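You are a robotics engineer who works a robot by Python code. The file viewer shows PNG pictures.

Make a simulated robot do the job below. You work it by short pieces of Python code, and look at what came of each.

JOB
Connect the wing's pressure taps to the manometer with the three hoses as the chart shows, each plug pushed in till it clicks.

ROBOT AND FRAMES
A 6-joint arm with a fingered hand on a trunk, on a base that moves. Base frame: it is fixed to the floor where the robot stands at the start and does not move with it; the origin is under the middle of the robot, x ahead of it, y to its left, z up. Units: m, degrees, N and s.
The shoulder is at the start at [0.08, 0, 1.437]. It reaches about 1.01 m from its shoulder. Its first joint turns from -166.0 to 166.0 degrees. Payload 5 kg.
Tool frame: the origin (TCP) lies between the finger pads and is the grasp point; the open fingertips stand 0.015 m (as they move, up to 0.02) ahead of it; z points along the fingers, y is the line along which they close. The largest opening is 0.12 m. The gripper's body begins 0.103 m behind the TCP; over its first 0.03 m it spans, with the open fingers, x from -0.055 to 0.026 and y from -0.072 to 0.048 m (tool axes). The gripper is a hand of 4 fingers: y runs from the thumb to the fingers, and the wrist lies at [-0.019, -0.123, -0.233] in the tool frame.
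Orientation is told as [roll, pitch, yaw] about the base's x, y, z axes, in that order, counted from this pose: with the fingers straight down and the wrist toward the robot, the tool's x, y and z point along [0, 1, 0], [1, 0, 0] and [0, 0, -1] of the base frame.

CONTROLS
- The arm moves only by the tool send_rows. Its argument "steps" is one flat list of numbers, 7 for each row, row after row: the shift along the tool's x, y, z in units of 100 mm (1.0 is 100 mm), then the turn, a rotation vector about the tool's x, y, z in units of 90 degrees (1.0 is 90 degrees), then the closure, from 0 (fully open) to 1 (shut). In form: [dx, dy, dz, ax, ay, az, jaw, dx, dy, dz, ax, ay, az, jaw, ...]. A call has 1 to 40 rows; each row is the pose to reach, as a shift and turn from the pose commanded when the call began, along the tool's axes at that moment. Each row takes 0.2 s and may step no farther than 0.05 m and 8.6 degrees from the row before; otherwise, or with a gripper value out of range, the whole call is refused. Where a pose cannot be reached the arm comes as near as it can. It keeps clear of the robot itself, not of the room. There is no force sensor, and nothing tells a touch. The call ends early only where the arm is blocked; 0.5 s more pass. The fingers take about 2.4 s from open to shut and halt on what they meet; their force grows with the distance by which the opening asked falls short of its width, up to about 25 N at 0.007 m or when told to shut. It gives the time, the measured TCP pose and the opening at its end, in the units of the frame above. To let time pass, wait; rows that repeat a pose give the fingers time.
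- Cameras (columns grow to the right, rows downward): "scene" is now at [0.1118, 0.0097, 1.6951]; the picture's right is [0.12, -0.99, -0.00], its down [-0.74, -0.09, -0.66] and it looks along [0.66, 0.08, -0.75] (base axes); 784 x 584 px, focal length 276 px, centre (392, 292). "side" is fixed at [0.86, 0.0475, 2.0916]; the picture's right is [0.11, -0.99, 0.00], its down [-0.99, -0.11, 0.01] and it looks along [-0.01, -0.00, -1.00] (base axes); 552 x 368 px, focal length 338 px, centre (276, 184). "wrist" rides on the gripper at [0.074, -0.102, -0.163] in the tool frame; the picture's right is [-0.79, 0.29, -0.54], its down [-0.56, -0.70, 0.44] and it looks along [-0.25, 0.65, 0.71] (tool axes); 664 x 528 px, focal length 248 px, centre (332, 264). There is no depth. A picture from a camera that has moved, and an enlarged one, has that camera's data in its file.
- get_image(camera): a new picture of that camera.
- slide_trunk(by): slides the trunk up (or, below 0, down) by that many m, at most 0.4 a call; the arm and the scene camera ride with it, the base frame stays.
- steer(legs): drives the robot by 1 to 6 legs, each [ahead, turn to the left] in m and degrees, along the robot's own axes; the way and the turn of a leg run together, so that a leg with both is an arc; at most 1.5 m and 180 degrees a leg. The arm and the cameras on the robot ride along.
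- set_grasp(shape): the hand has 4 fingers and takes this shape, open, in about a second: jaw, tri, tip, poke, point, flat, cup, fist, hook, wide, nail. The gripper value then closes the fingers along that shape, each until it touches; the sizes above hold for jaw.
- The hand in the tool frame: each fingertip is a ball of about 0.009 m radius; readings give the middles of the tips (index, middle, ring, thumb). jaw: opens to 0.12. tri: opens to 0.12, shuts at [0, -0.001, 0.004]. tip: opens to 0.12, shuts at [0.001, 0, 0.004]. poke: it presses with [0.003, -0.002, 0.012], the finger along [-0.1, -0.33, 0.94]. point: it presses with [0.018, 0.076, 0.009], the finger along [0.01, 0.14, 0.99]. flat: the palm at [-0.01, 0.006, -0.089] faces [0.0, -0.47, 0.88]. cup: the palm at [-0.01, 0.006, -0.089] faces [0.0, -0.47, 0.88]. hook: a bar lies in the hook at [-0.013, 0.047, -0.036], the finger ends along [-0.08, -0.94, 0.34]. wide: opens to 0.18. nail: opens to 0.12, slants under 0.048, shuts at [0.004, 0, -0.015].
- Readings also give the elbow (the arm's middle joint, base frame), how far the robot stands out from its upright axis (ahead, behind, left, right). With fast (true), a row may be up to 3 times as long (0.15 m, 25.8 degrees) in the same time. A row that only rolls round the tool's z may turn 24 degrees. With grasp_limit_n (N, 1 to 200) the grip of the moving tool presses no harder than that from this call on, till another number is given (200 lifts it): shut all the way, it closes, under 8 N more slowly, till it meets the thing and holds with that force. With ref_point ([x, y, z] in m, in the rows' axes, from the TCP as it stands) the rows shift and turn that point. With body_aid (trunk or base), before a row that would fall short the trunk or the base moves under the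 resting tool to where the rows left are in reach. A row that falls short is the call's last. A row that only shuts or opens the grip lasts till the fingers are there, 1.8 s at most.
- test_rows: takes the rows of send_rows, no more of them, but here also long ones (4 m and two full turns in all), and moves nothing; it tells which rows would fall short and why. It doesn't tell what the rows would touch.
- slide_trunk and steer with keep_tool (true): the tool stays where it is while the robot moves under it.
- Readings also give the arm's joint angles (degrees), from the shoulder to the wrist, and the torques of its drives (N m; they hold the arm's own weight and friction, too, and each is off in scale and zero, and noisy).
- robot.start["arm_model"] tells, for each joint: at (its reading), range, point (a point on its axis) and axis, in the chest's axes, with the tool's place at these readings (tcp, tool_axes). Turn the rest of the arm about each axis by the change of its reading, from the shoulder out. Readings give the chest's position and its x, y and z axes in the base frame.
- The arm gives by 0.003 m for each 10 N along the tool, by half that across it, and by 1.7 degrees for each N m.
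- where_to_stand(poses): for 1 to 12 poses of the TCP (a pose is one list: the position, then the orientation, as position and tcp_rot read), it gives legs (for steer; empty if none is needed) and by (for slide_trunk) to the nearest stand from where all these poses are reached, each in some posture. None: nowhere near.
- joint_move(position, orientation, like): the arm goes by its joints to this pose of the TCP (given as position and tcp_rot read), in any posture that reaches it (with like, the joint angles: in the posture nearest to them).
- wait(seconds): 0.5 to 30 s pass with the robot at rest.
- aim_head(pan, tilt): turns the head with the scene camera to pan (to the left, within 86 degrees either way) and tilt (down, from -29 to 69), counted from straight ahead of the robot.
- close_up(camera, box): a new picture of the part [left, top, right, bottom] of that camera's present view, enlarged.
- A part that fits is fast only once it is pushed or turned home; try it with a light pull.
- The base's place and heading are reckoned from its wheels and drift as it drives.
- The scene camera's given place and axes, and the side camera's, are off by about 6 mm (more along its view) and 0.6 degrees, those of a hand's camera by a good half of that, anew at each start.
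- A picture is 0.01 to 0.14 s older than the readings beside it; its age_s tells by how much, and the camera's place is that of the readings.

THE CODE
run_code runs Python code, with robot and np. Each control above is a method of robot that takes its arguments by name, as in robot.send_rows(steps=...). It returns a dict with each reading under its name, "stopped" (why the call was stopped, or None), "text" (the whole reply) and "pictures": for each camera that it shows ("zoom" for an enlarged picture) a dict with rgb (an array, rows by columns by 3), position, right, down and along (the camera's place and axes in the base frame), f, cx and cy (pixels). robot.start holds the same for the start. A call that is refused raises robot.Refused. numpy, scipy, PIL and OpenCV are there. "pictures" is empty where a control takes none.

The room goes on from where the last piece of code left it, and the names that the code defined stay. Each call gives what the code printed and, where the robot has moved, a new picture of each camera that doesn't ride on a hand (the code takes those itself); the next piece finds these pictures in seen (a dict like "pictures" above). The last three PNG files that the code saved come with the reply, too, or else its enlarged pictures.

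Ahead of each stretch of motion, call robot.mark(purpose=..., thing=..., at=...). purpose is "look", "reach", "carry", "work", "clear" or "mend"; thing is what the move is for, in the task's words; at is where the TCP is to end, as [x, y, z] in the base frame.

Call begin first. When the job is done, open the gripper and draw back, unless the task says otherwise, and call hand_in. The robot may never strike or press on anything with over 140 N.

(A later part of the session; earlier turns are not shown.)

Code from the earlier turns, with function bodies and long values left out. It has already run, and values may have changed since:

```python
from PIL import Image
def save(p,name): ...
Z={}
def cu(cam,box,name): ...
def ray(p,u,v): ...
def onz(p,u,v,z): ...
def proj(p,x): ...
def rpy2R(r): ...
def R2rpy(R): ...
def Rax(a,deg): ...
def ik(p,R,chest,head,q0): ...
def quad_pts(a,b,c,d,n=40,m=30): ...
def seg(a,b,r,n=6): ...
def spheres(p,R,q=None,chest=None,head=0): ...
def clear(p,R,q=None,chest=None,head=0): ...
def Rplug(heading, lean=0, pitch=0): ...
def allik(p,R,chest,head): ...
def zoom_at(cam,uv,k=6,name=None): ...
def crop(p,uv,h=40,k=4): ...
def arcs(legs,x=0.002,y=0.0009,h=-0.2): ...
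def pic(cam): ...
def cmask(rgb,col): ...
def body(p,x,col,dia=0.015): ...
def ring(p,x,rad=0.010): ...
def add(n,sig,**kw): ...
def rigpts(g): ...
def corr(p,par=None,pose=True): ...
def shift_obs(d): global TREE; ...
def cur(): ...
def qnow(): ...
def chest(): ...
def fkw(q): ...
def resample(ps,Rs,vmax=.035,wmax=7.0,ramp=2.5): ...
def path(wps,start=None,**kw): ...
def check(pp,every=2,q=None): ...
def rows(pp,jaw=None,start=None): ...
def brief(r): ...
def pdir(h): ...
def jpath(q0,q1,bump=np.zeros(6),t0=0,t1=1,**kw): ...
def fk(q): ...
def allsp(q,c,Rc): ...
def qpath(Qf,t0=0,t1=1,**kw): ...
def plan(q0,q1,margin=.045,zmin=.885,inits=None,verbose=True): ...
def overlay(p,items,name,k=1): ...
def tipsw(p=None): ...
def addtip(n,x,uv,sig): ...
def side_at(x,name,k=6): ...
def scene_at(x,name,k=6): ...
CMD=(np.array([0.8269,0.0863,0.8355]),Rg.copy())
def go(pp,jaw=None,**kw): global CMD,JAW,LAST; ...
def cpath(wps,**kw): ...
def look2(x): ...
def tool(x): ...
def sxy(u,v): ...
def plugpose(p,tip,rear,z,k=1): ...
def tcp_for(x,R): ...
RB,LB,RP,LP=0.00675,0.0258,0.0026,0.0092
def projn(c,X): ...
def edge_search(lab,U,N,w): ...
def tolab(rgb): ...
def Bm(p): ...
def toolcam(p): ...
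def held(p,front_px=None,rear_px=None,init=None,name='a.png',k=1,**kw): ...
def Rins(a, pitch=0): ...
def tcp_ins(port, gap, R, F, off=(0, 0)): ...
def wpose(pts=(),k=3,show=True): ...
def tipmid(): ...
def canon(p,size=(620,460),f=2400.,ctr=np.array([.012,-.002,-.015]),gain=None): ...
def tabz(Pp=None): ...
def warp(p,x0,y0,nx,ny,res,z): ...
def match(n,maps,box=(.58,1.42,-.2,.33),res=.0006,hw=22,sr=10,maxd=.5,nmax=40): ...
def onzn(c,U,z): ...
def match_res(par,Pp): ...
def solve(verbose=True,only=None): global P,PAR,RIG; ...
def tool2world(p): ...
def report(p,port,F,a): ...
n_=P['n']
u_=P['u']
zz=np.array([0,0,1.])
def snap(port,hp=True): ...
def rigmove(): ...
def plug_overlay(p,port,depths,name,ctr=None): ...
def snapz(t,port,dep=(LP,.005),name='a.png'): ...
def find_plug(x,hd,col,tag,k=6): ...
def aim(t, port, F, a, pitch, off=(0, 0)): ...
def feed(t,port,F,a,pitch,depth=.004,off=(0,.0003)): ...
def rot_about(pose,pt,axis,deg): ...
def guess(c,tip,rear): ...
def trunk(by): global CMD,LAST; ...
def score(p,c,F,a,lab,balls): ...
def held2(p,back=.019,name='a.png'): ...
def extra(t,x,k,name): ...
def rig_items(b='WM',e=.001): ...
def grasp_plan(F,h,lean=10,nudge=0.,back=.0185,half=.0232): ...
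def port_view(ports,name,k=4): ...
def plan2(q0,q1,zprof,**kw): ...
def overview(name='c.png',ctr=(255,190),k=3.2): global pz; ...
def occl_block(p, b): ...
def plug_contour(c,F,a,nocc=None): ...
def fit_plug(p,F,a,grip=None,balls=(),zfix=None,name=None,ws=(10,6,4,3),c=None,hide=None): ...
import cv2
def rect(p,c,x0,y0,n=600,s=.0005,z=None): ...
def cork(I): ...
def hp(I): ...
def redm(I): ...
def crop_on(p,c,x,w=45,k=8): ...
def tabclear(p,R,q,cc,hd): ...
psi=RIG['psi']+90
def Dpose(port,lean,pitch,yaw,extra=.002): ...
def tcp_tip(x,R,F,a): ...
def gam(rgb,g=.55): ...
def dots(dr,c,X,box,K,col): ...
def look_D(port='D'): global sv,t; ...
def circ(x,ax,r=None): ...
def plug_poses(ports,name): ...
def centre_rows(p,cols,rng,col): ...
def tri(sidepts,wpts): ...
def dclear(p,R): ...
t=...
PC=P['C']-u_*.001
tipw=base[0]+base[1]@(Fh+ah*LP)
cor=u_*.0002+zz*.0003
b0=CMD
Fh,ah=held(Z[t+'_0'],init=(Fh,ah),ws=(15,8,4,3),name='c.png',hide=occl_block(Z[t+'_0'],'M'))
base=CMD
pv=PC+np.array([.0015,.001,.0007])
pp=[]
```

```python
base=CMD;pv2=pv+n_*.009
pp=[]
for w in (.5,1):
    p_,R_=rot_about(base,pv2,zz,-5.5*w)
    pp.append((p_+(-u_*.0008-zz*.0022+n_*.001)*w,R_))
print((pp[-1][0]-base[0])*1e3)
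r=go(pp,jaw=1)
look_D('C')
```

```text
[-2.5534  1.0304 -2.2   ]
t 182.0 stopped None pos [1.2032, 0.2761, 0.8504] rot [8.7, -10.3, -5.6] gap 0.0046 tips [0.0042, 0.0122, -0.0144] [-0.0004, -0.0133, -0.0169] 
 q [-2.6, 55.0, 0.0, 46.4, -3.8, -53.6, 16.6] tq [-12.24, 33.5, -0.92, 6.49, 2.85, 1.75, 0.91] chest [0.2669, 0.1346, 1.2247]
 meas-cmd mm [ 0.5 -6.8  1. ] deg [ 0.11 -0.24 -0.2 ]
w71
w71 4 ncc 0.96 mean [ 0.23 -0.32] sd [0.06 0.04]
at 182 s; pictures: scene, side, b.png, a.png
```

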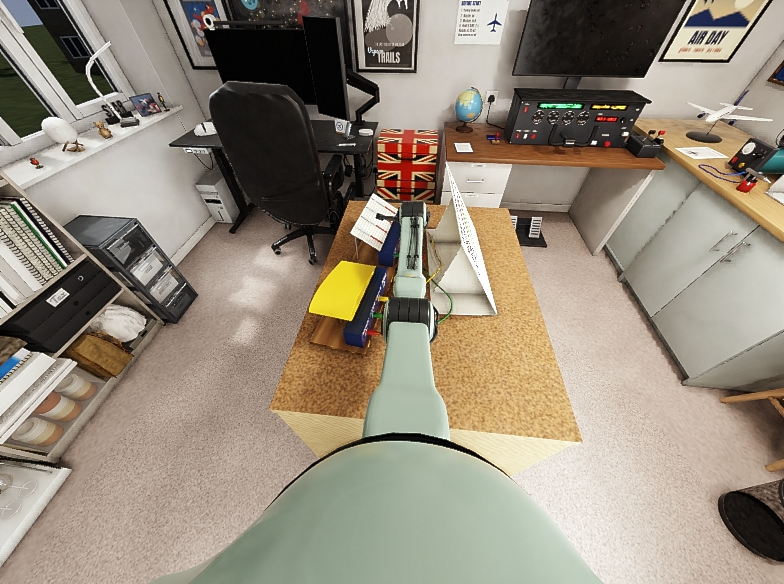

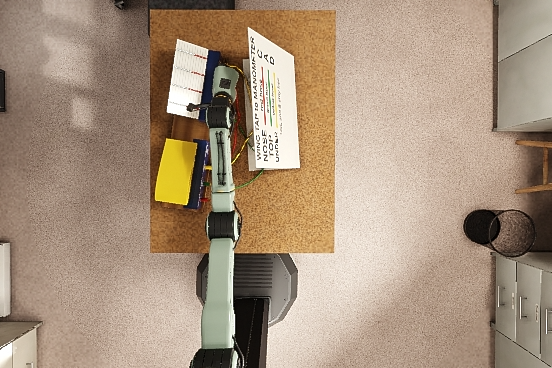

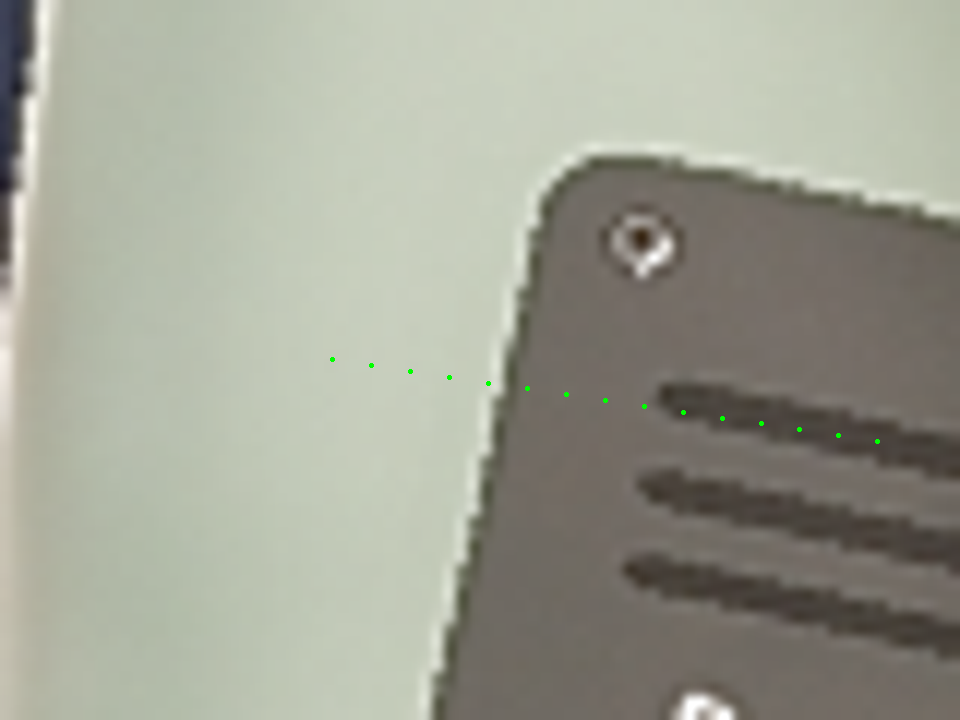

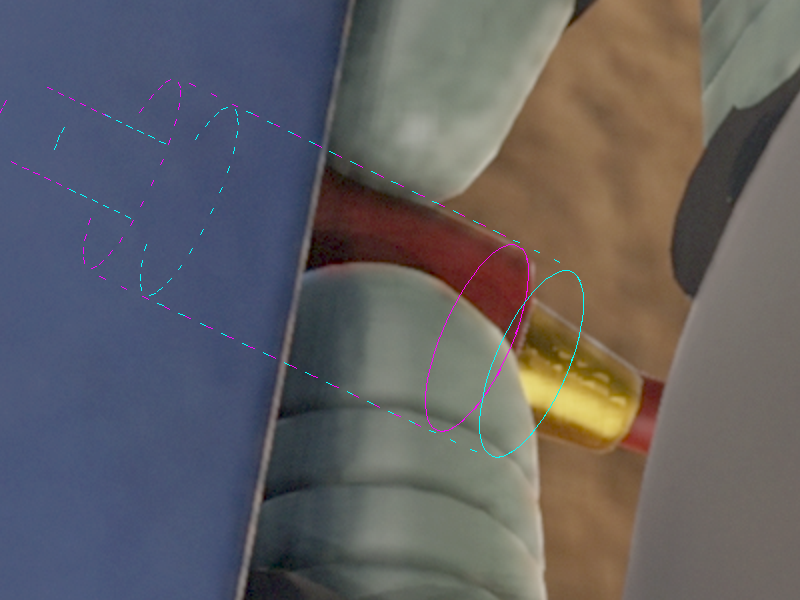

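```python
b0=CMD
pp=[(b0[0]-n_*d_+(u_*.0015+zz*.0012)*w,b0[1]) for d_,w in ((.006,.6),(.012,1))]
robot.mark(purpose='work',thing='light pull on the red plug in C',at=[float(x) for x in pp[-1][0]])
r=go(pp,jaw=1,grasp_limit_n=12)
look_D('C')
pc_=scene_at(P['TOP']-n_*.03,'sc_w',6);Image.fromarray(pc_['rgb']).resize((1176,876),Image.BICUBIC).save('b.png')
```

```text
t 182.8 stopped None pos [1.2023, 0.2739, 0.8498] rot [8.9, -10.1, -5.2] gap 0.0053 tips [0.0042, 0.0122, -0.0144] [0.0031, -0.0127, -0.0168] 
 q [-2.0, 55.0, 0.0, 46.4, -2.8, -53.6, 15.5] tq [3.28, 33.97, -0.69, 7.29, -0.19, 2.15, 0.51] chest [0.267, 0.1366, 1.2253]
 meas-cmd mm [-1.4  3.1 -0.8] deg [ 0.33 -0.06  0.24]
w72
w72 5 ncc 0.95 mean [ 0.26 -0.82] sd [0.04 0.05]
at 183 s; pictures: scene, side, a.png, b.png
```

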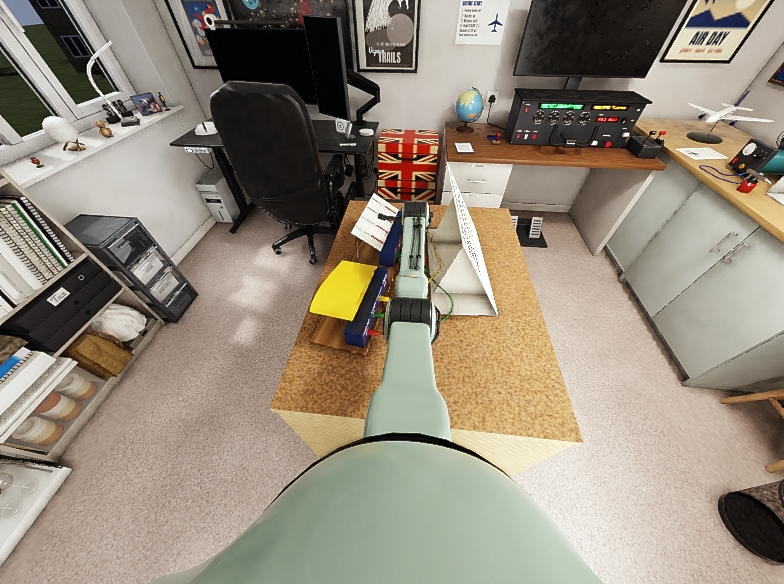

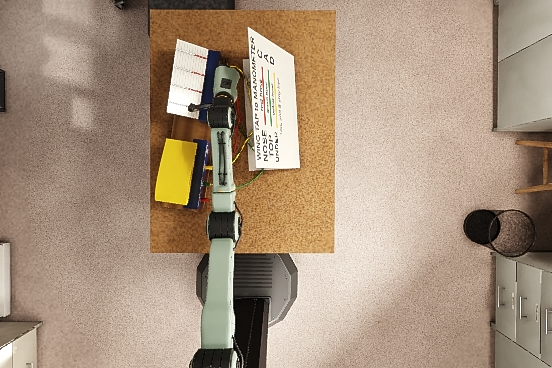

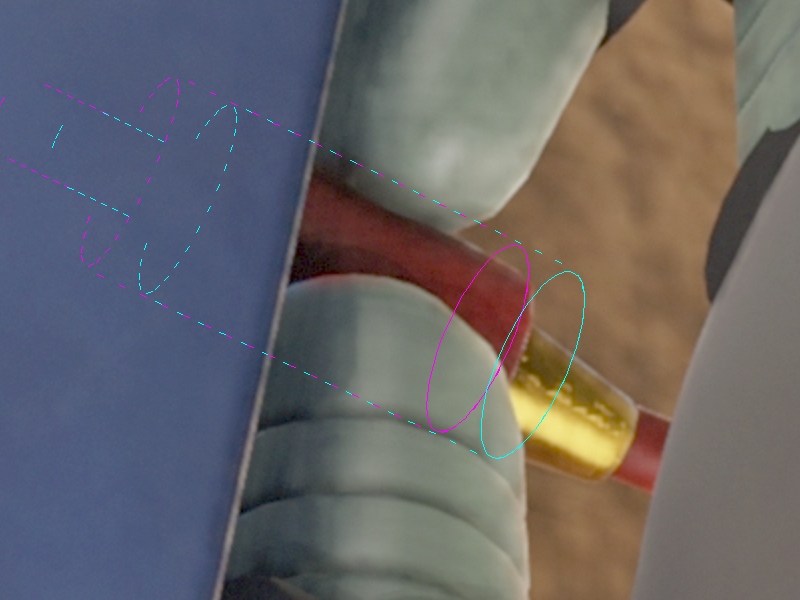

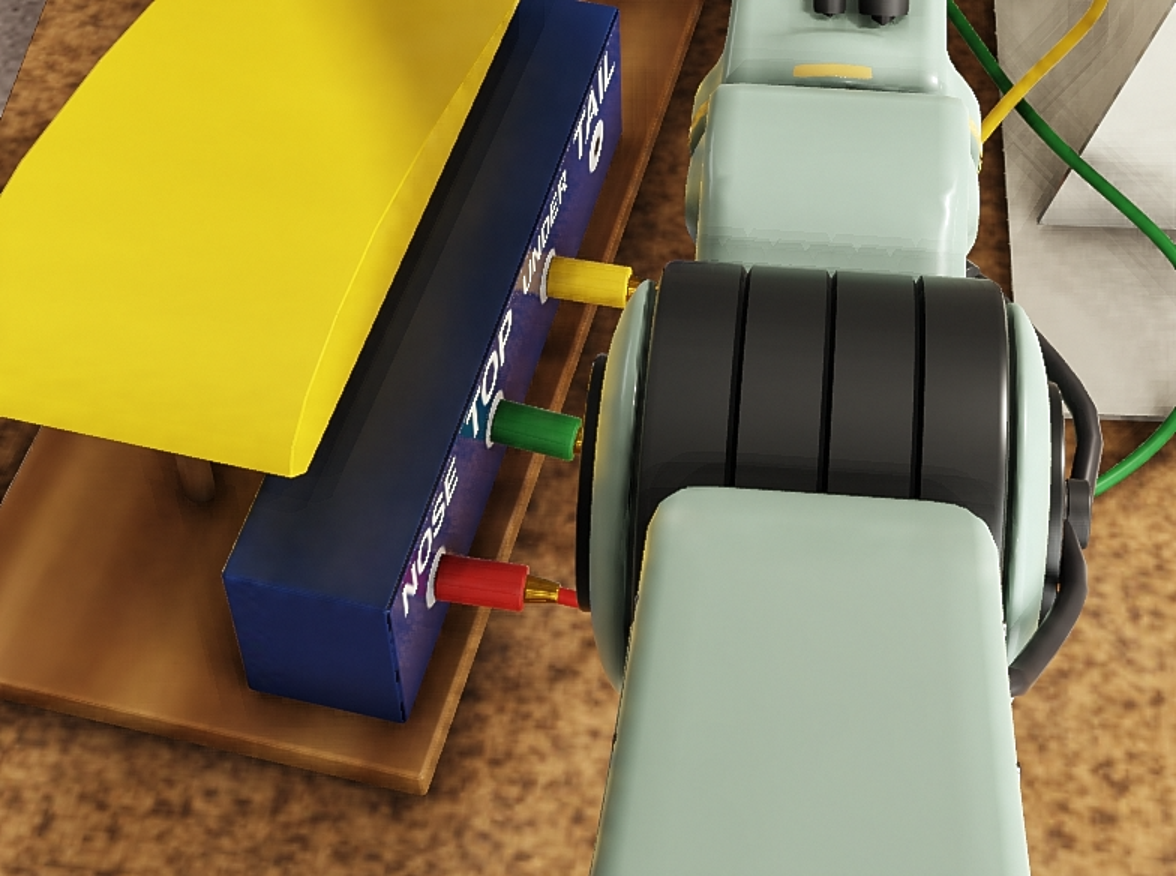

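```python
plug_poses(['NOSE','TOP','UNDER'],'b.png')
b0=CMD;cc,hd=chest()
wpf=[(b0[0]+zz*.025+n_*.001,Rplug(psi-4,7,11)),(np.array([1.195,.262,.915]),Rplug(83,3,12)),(np.array([1.17,.255,.975]),Rplug(83,1,14))]
ppf=cpath(wpf,vmax=.03);q=check(ppf,1);print([round(dclear(*x),3) for x in ppf],tabclear(*ppf[-1],q,cc,hd))
print(robot.test_rows(steps=rows(ppf,.84,CMD))['text'])
```

```text
NOSE du 0.6 dn -1.5 yaw 6.0 rms 0.53
TOP du -0.6 dn -1.8 yaw 0.8 rms 0.42
UNDER du 0.8 dn -1.5 yaw 0.8 rms 0.59
0 [1.204 0.271 0.856] [  8. -10.  -6.] [ -2.  55.  47.  -4. -54.  16.]  c:0.024(wrist) m:0.046(hand6) b:0.008(hand6)
1 [1.204 0.272 0.874] [  7. -11.  -6.] [ -3.  55.  49.  -6. -57.  17.]  c:0.026(wrist) m:0.048(hand6) b:0.007(hand1)
2 [1.199 0.266 0.901] [  4. -12.  -7.] [ -3.  55.  54.  -9. -61.  17.]  c:0.036(wrist) m:0.053(hand0) b:0.017(hand0)
3 [1.191 0.26  0.928] [  3. -12.  -7.] [ -4.  55.  60. -11. -66.  17.]  c:0.049(wrist) m:0.067(hand0) b:0.041(hand0)
4 [1.18  0.257 0.954] [  2. -13.  -7.] [ -4.  54.  65. -12. -70.  16.]  c:0.05(hand32) b:0.065(hand0)
5 [1.173 0.255 0.97 ] [  1. -14.  -7.] [ -4.  54.  69. -12. -73.  15.]  c:0.044(hand28)
6 [1.17  0.255 0.975] [  1. -14.  -7.] [ -4.  54.  70. -12. -74.  15.]  c:0.043(hand28)
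[np.float64(0.015), np.float64(0.03), np.float64(0.057), np.float64(0.085), np.float64(0.113), np.float64(0.131), np.float64(0.137)] 0.1236699098725264
every row is in reach
fingertips at the last pose, as now bent (base frame): [[1.177, 0.259, 0.991], [1.149, 0.244, 1.04], [1.141, 0.223, 1.048], [1.151, 0.26, 0.987]]
at 183 s; pictures: scene, side, b.png
```

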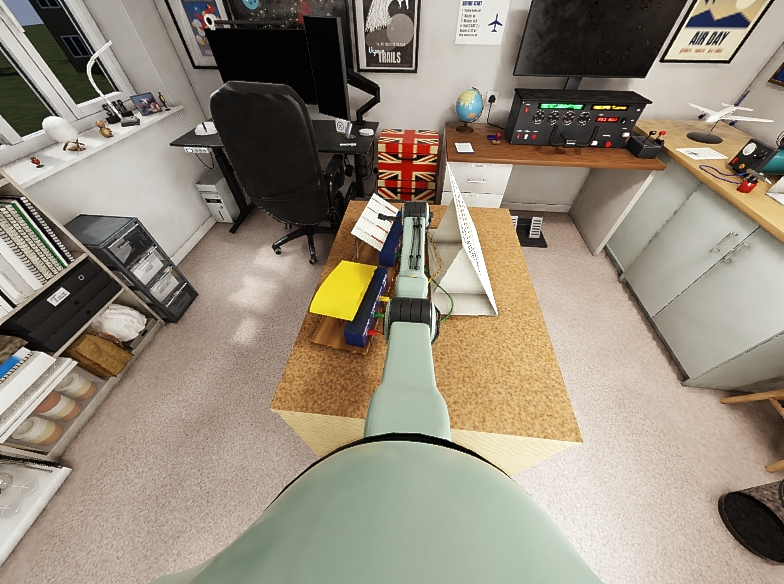

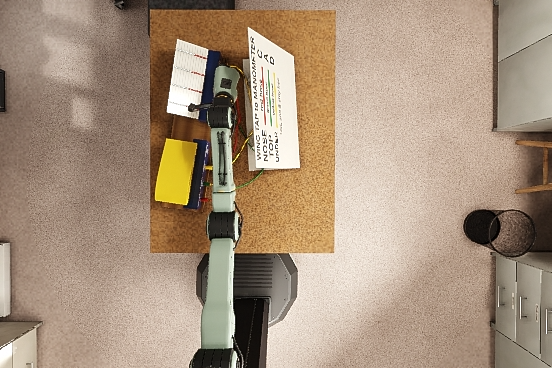

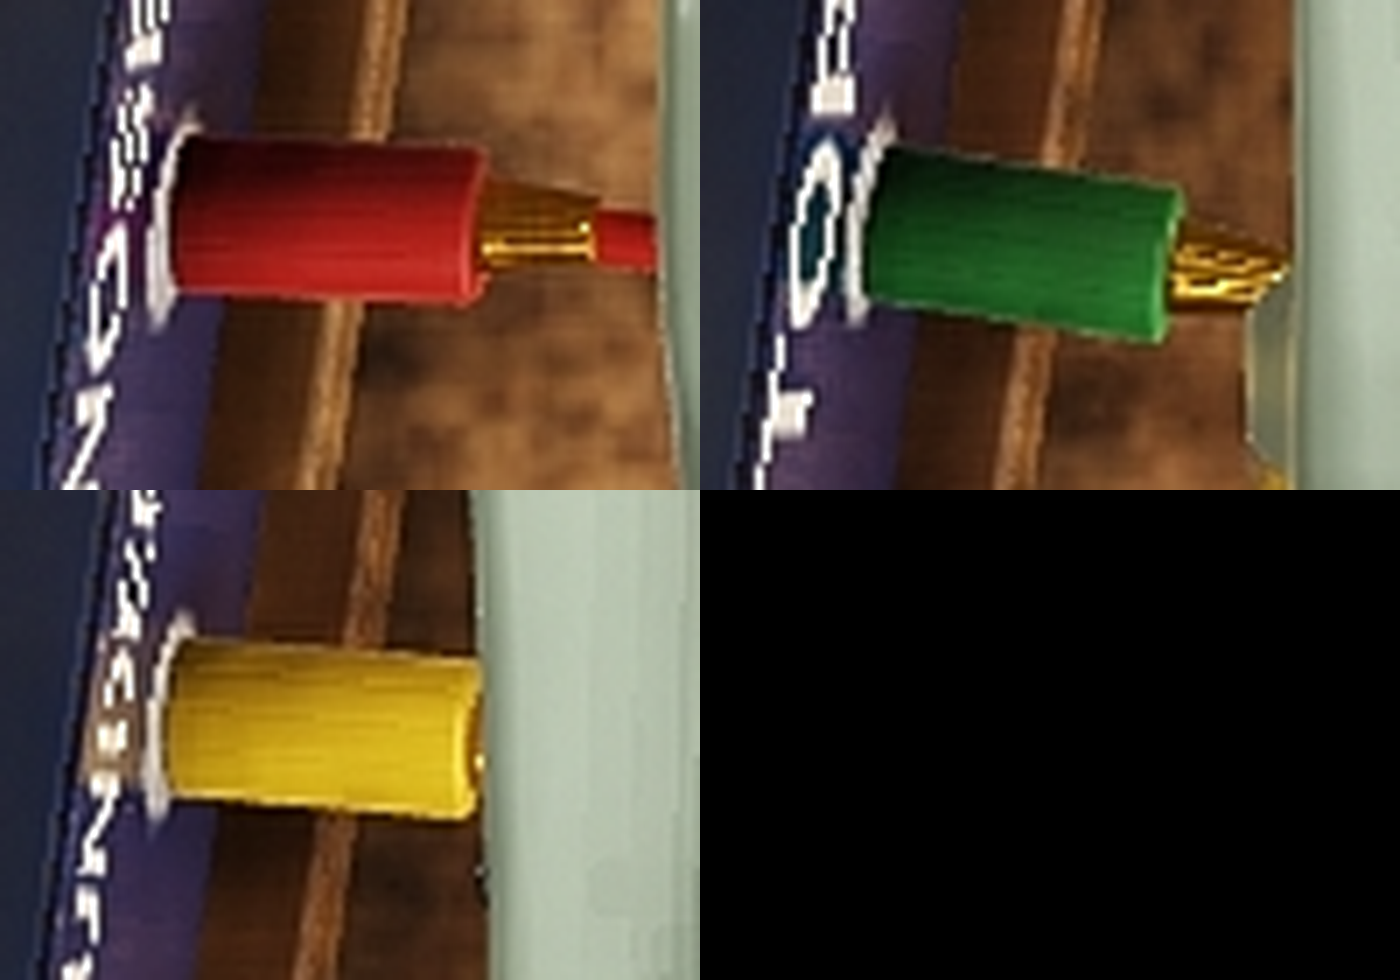

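```python
robot.mark(purpose='clear',thing='red plug in C',at=[float(x) for x in ppf[-1][0]])
r=go([b0],jaw=.84)
r=go(ppf,jaw=[.84,.84,.82,.75,.65,.55,.5][:len(ppf)])
robot.mark(purpose='clear',thing='hand, away from the rig',at=[float(x) for x in CMD[0]+zz*.23])
trunk(.23)
wpg=[(np.array([1.02,.20,1.205]),Rplug(85,0,14)),(np.array([.80,.05,1.19]),Rplug(80,0,14))]
ppg=cpath(wpg,vmax=.045);q=check(ppg,2)
print(robot.test_rows(steps=rows(ppg,0,CMD))['text'])
```

```text
t 184.4 stopped None pos [1.202, 0.2716, 0.8511] rot [8.7, -10.1, -5.4] gap 0.0207 tips [0.0036, 0.0192, -0.0148] [0.0032, -0.0208, -0.0162] 
 q [-2.2, 54.9, 0.0, 46.5, -3.1, -53.7, 15.8] tq [1.49, 35.44, -0.83, 8.17, 0.09, 2.25, 0.54] chest [0.2674, 0.1366, 1.2253]
 meas-cmd mm [-1.7  0.8  0.5] deg [ 0.13 -0.04  0.  ]
t 186.3 stopped None pos [1.1689, 0.2557, 0.9737] rot [1.3, -14.0, -7.0] gap 0.0548 tips [0.001, 0.0365, -0.0079] [-0.0004, -0.0379, -0.0084] 
 q [-4.4, 53.6, 0.0, 70.0, -12.4, -74.1, 14.8] tq [1.57, 34.1, -1.02, 6.94, -0.19, 2.36, 0.52] chest [0.2674, 0.1366, 1.2253]
 meas-cmd mm [-1.1  0.7 -1.3] deg [ 0.29 -0.04  0.07]
t 189.8 stopped None pos [1.17, 0.2556, 1.2035] rot [1.3, -13.9, -7.0] gap 0.0595 tips [0.0019, 0.0388, -0.0055] [0.0, -0.0398, -0.006] 
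 q [-4.3, 53.9, 0.0, 70.1, -12.3, -74.5, 14.7] tq [1.33, 33.2, -0.72, 7.33, -0.08, 2.14, 0.53] chest [0.2672, 0.1355, 1.4507]
 meas-cmd [ 0.   0.6 -1.5]
0 [1.162 0.253 1.205] [  1. -14.  -7.] [ -4.  53.  73. -12. -76.  14.] 
2 [1.102 0.234 1.205] [  1. -14.  -6.] [ -3.  45.  89. -11. -84.  11.] 
4 [1.027 0.203 1.205] [  0. -14.  -5.] [ -1.  37. 107.  -9. -94.   7.] 
6 [0.955 0.165 1.203] [  0. -14.  -6.] [   2.   30.  122.   -7. -101.    5.] 
8 [0.887 0.12  1.199] [  0. -14.  -8.] [   8.   24.  134.   -4. -107.    2.] 
10 [0.825 0.071 1.193] [ -0. -14.  -9.] [  17.   19.  143.    2. -111.   -1.] 
12 [0.8  0.05 1.19] [  0. -14. -10.] [  22.   17.  147.    5. -112.   -2.] 
every row is in reach
fingertips at the last pose, as now bent (base frame): [[0.835, 0.044, 1.203], [0.78, 0.041, 1.243], [0.77, 0.021, 1.251], [0.759, 0.056, 1.185]]
at 190 s; pictures: scene, side
```

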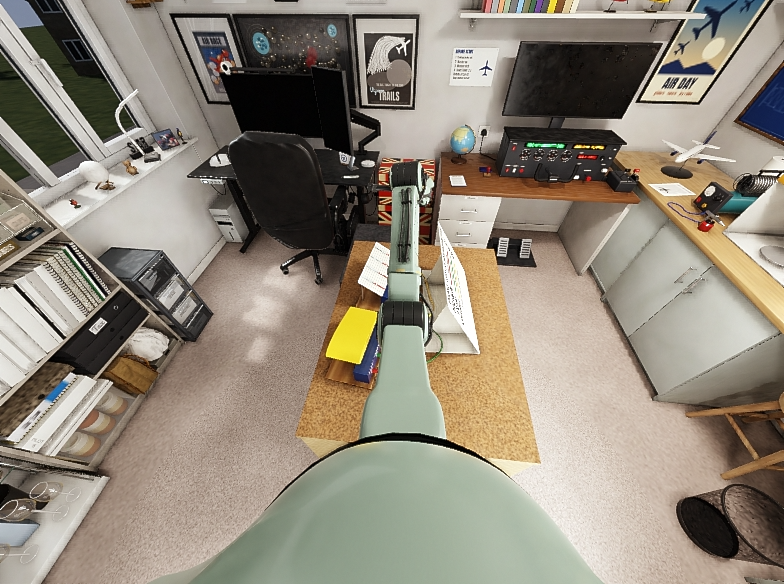

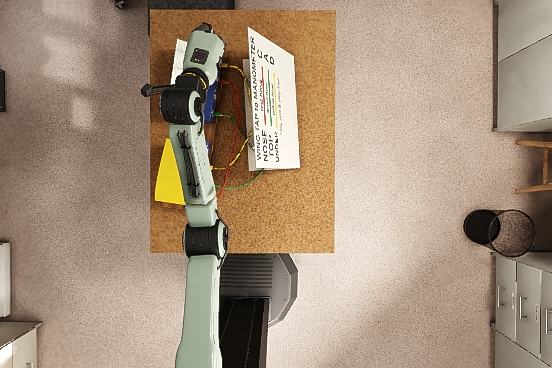

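```python
wpg=[(np.array([1.02,.195,1.205]),Rplug(84,0,14)),(np.array([.85,.07,1.20]),Rplug(80,0,14))]
ppg=cpath(wpg,vmax=.045)
robot.mark(purpose='clear',thing='hand, away from the rig',at=[float(x) for x in ppg[-1][0]])
r=go(ppg,jaw=list(np.clip(np.linspace(.45,-.15,len(ppg)),0,1)))
plug_poses(['NOSE','TOP','UNDER','A','C','D'],'b.png')
overview('c.png',ctr=(235,130),k=1.9)
pc_=scene_at(np.array([1.02,.22,.86]),'sc_all',3.6);Image.fromarray(pc_['rgb']).resize((1176,876),Image.BICUBIC).save('a.png')
try: rigmove()
except Exception as e: print('rigmove',e)
```

```text
t 192.5 stopped None pos [0.8496, 0.069, 1.2009] rot [0.0, -14.3, -9.8] gap 0.1085 tips [0.0, 0.0682, 0.0024] [0.0002, -0.0697, 0.0011] 
 q [16.2, 21.4, 0.0, 139.8, 0.9, -109.8, -0.4] tq [2.35, 19.34, -0.81, 2.54, 0.16, 2.33, 0.52] chest [0.2668, 0.1353, 1.4508]
 meas-cmd mm [-0.4 -1.   0.9] deg [-0.05 -0.3   0.2 ]
NOSE du 0.9 dn -1.7 yaw 5.2 rms 0.46
TOP du -0.5 dn -1.8 yaw 0.9 rms 0.45
UNDER du 0.9 dn -1.8 yaw 0.8 rms 0.53
A du -1.1 dn -1.0 yaw -2.1 rms 0.38
C du -1.2 dn -1.5 yaw -3.6 rms 0.41
D du -0.6 dn -1.0 yaw -4.3 rms 0.49
rig shift px (0.72 mm each) ((-0.08980080912670019, -0.15557260629685743), 0.9297234993510776)
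at 201 s; pictures: scene, side, b.png, c.png, a.png
```

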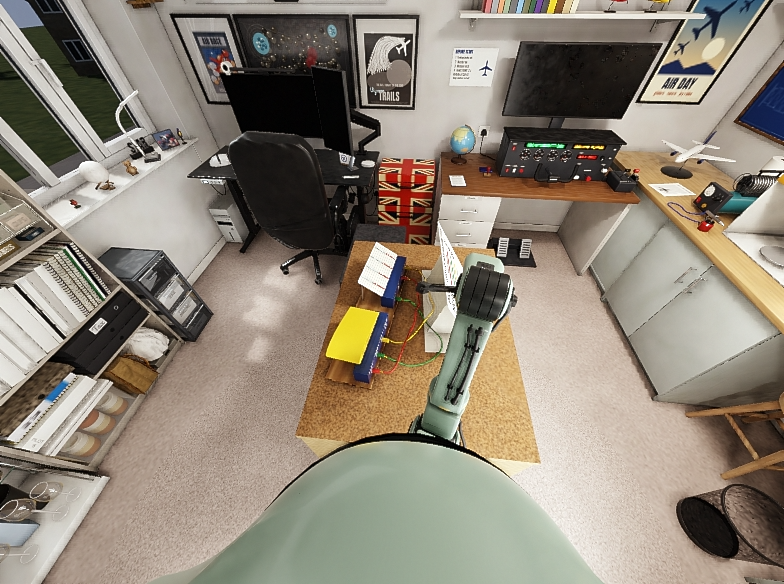

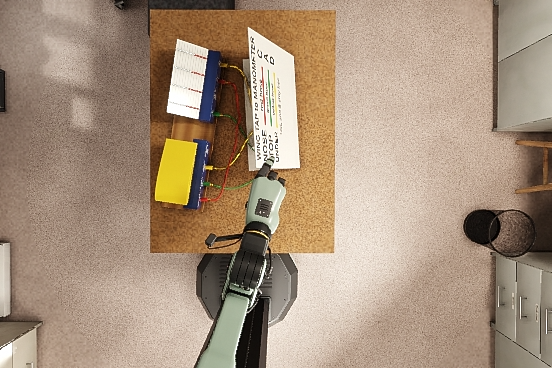

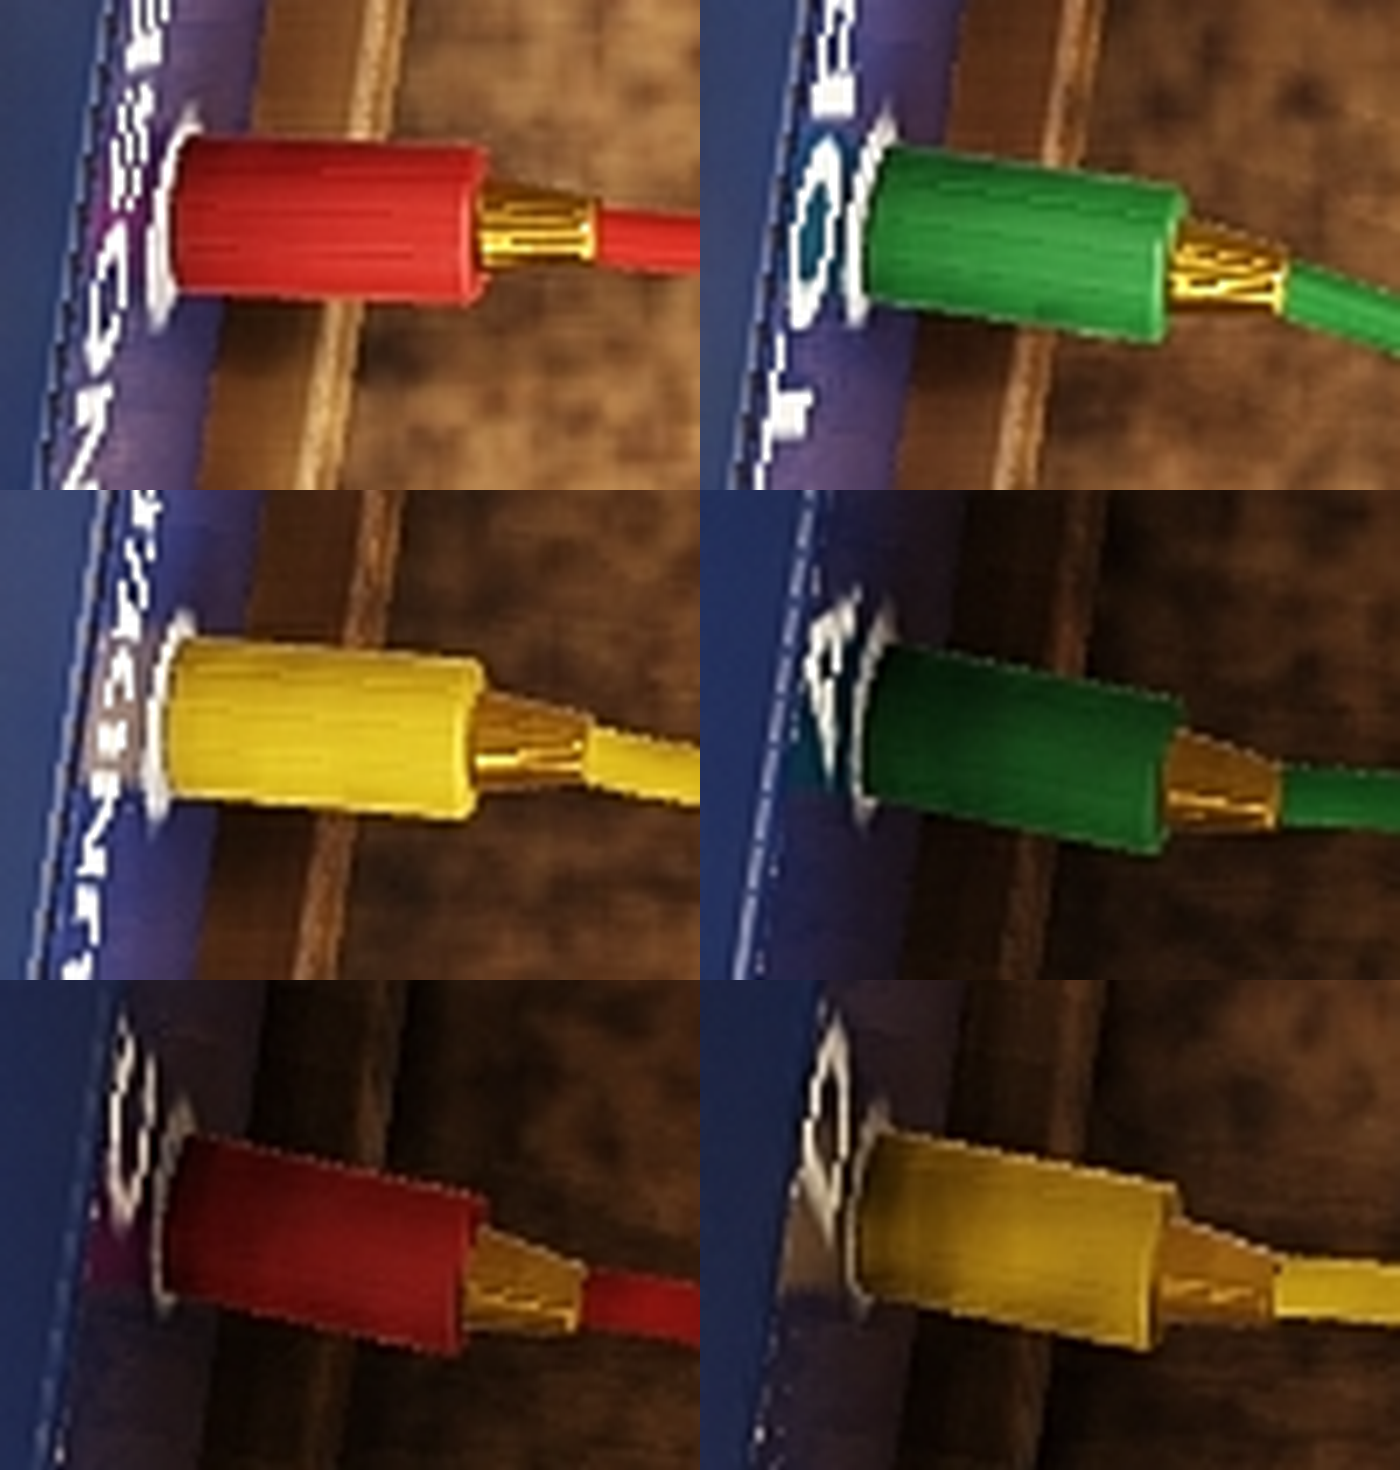

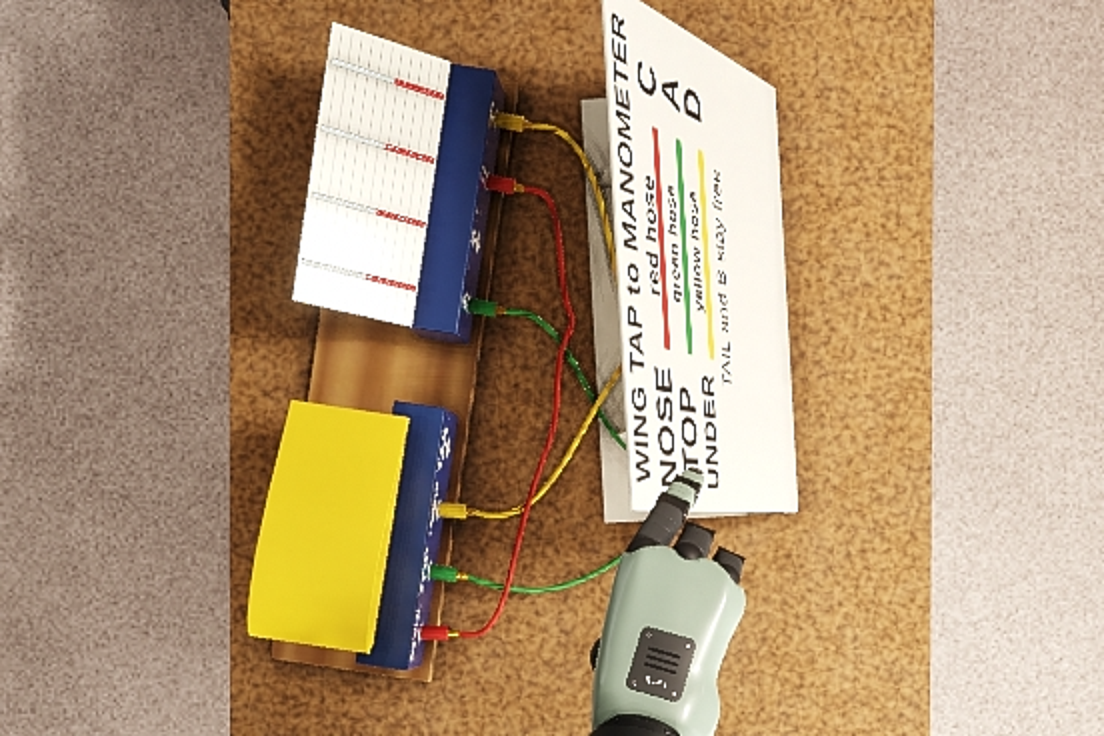

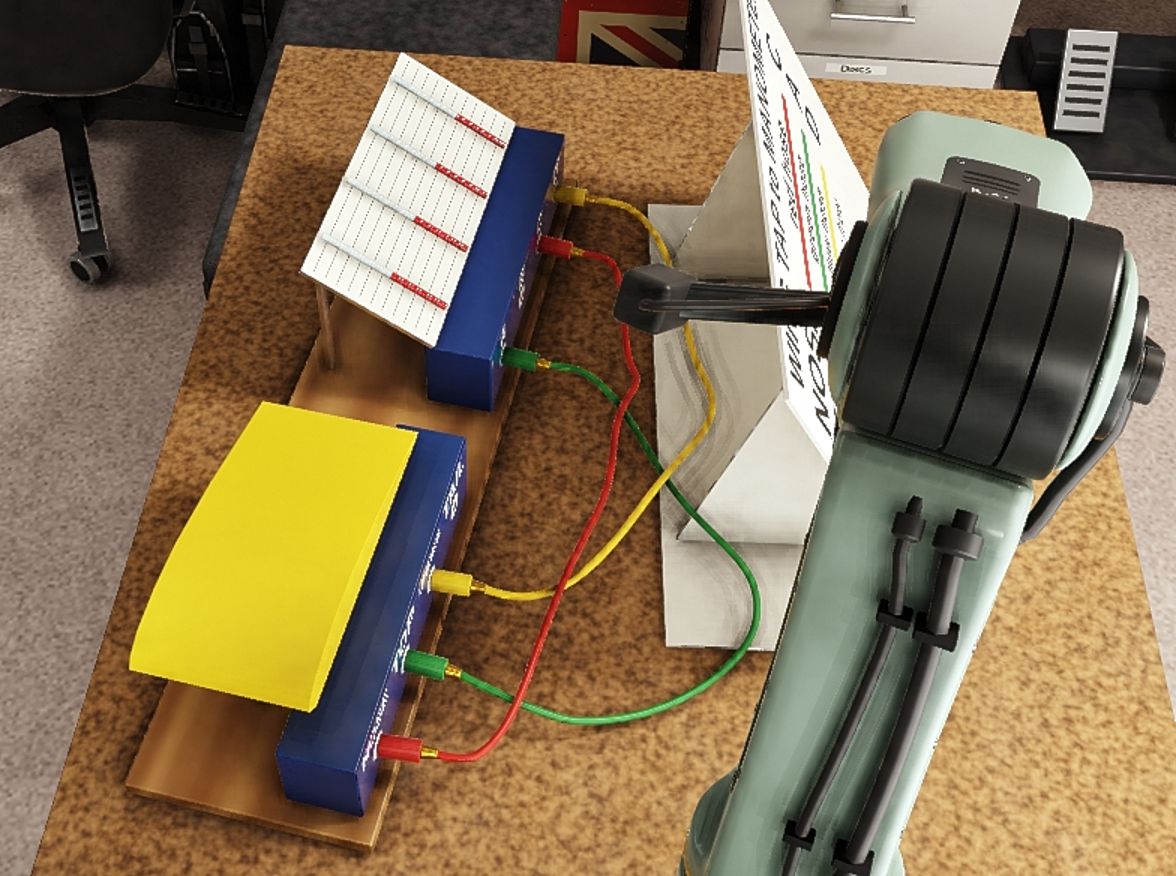

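```python
w=pic('wrist');w['cam']='wrist'
for nm,x,f in (('a.png',(P['B']+P['C'])/2,6),('b.png',(P['TOP']+P['UNDER'])/2,3)):
    p=zoom_at('wrist',proj(w,x),f);Image.fromarray(p['rgb']).resize((996,792),Image.BICUBIC).save(f'{nm}')
for q in ['NOSE','TOP','UNDER','A','C','D']:
    p_=side_at(P[q]-n_*.016,'pv');F,a,rms,n=fit_plug(p_,P[q],n_,zfix=P[q][2],ws=(5,3,2,2));print(q,'dn %.1f yaw %.1f'%((F-P[q])@n_*1e3,np.degrees(np.arcsin(-a@u_))))
s0=robot.start['pictures']['side']['rgb'].astype('f4').mean(2)[20:140,244:305];s1=pic('side')['rgb'].astype('f4').mean(2)[20:140,244:305]
print('chart shift px',cv2.phaseCorrelate(s0,s1))
```

```text
NOSE dn -1.7 yaw 5.0
TOP dn -1.8 yaw 1.2
UNDER dn -1.8 yaw 0.9
A dn -1.0 yaw -2.1
C dn -1.6 yaw -3.9
D dn -1.0 yaw -4.3
chart shift px ((0.08046554983155119, -0.0026735728919575763), 0.9347821075469256)
at 211 s; pictures: a.png, b.png
```

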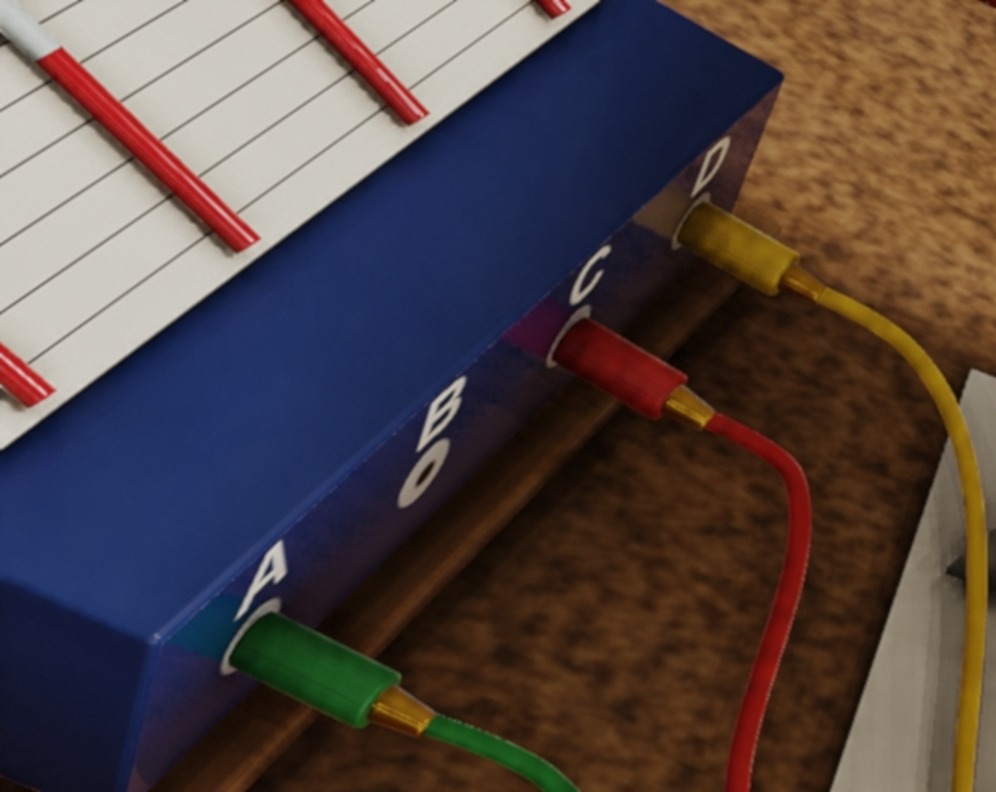

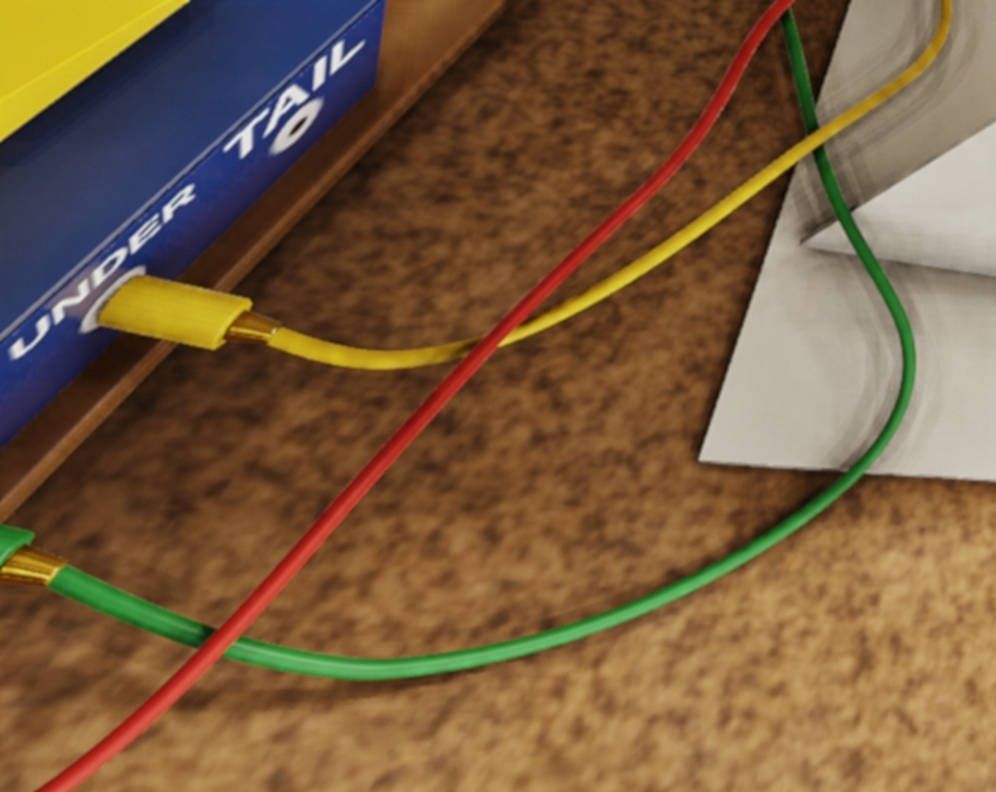

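Request:
hand_in()

```text
Handed in.
```

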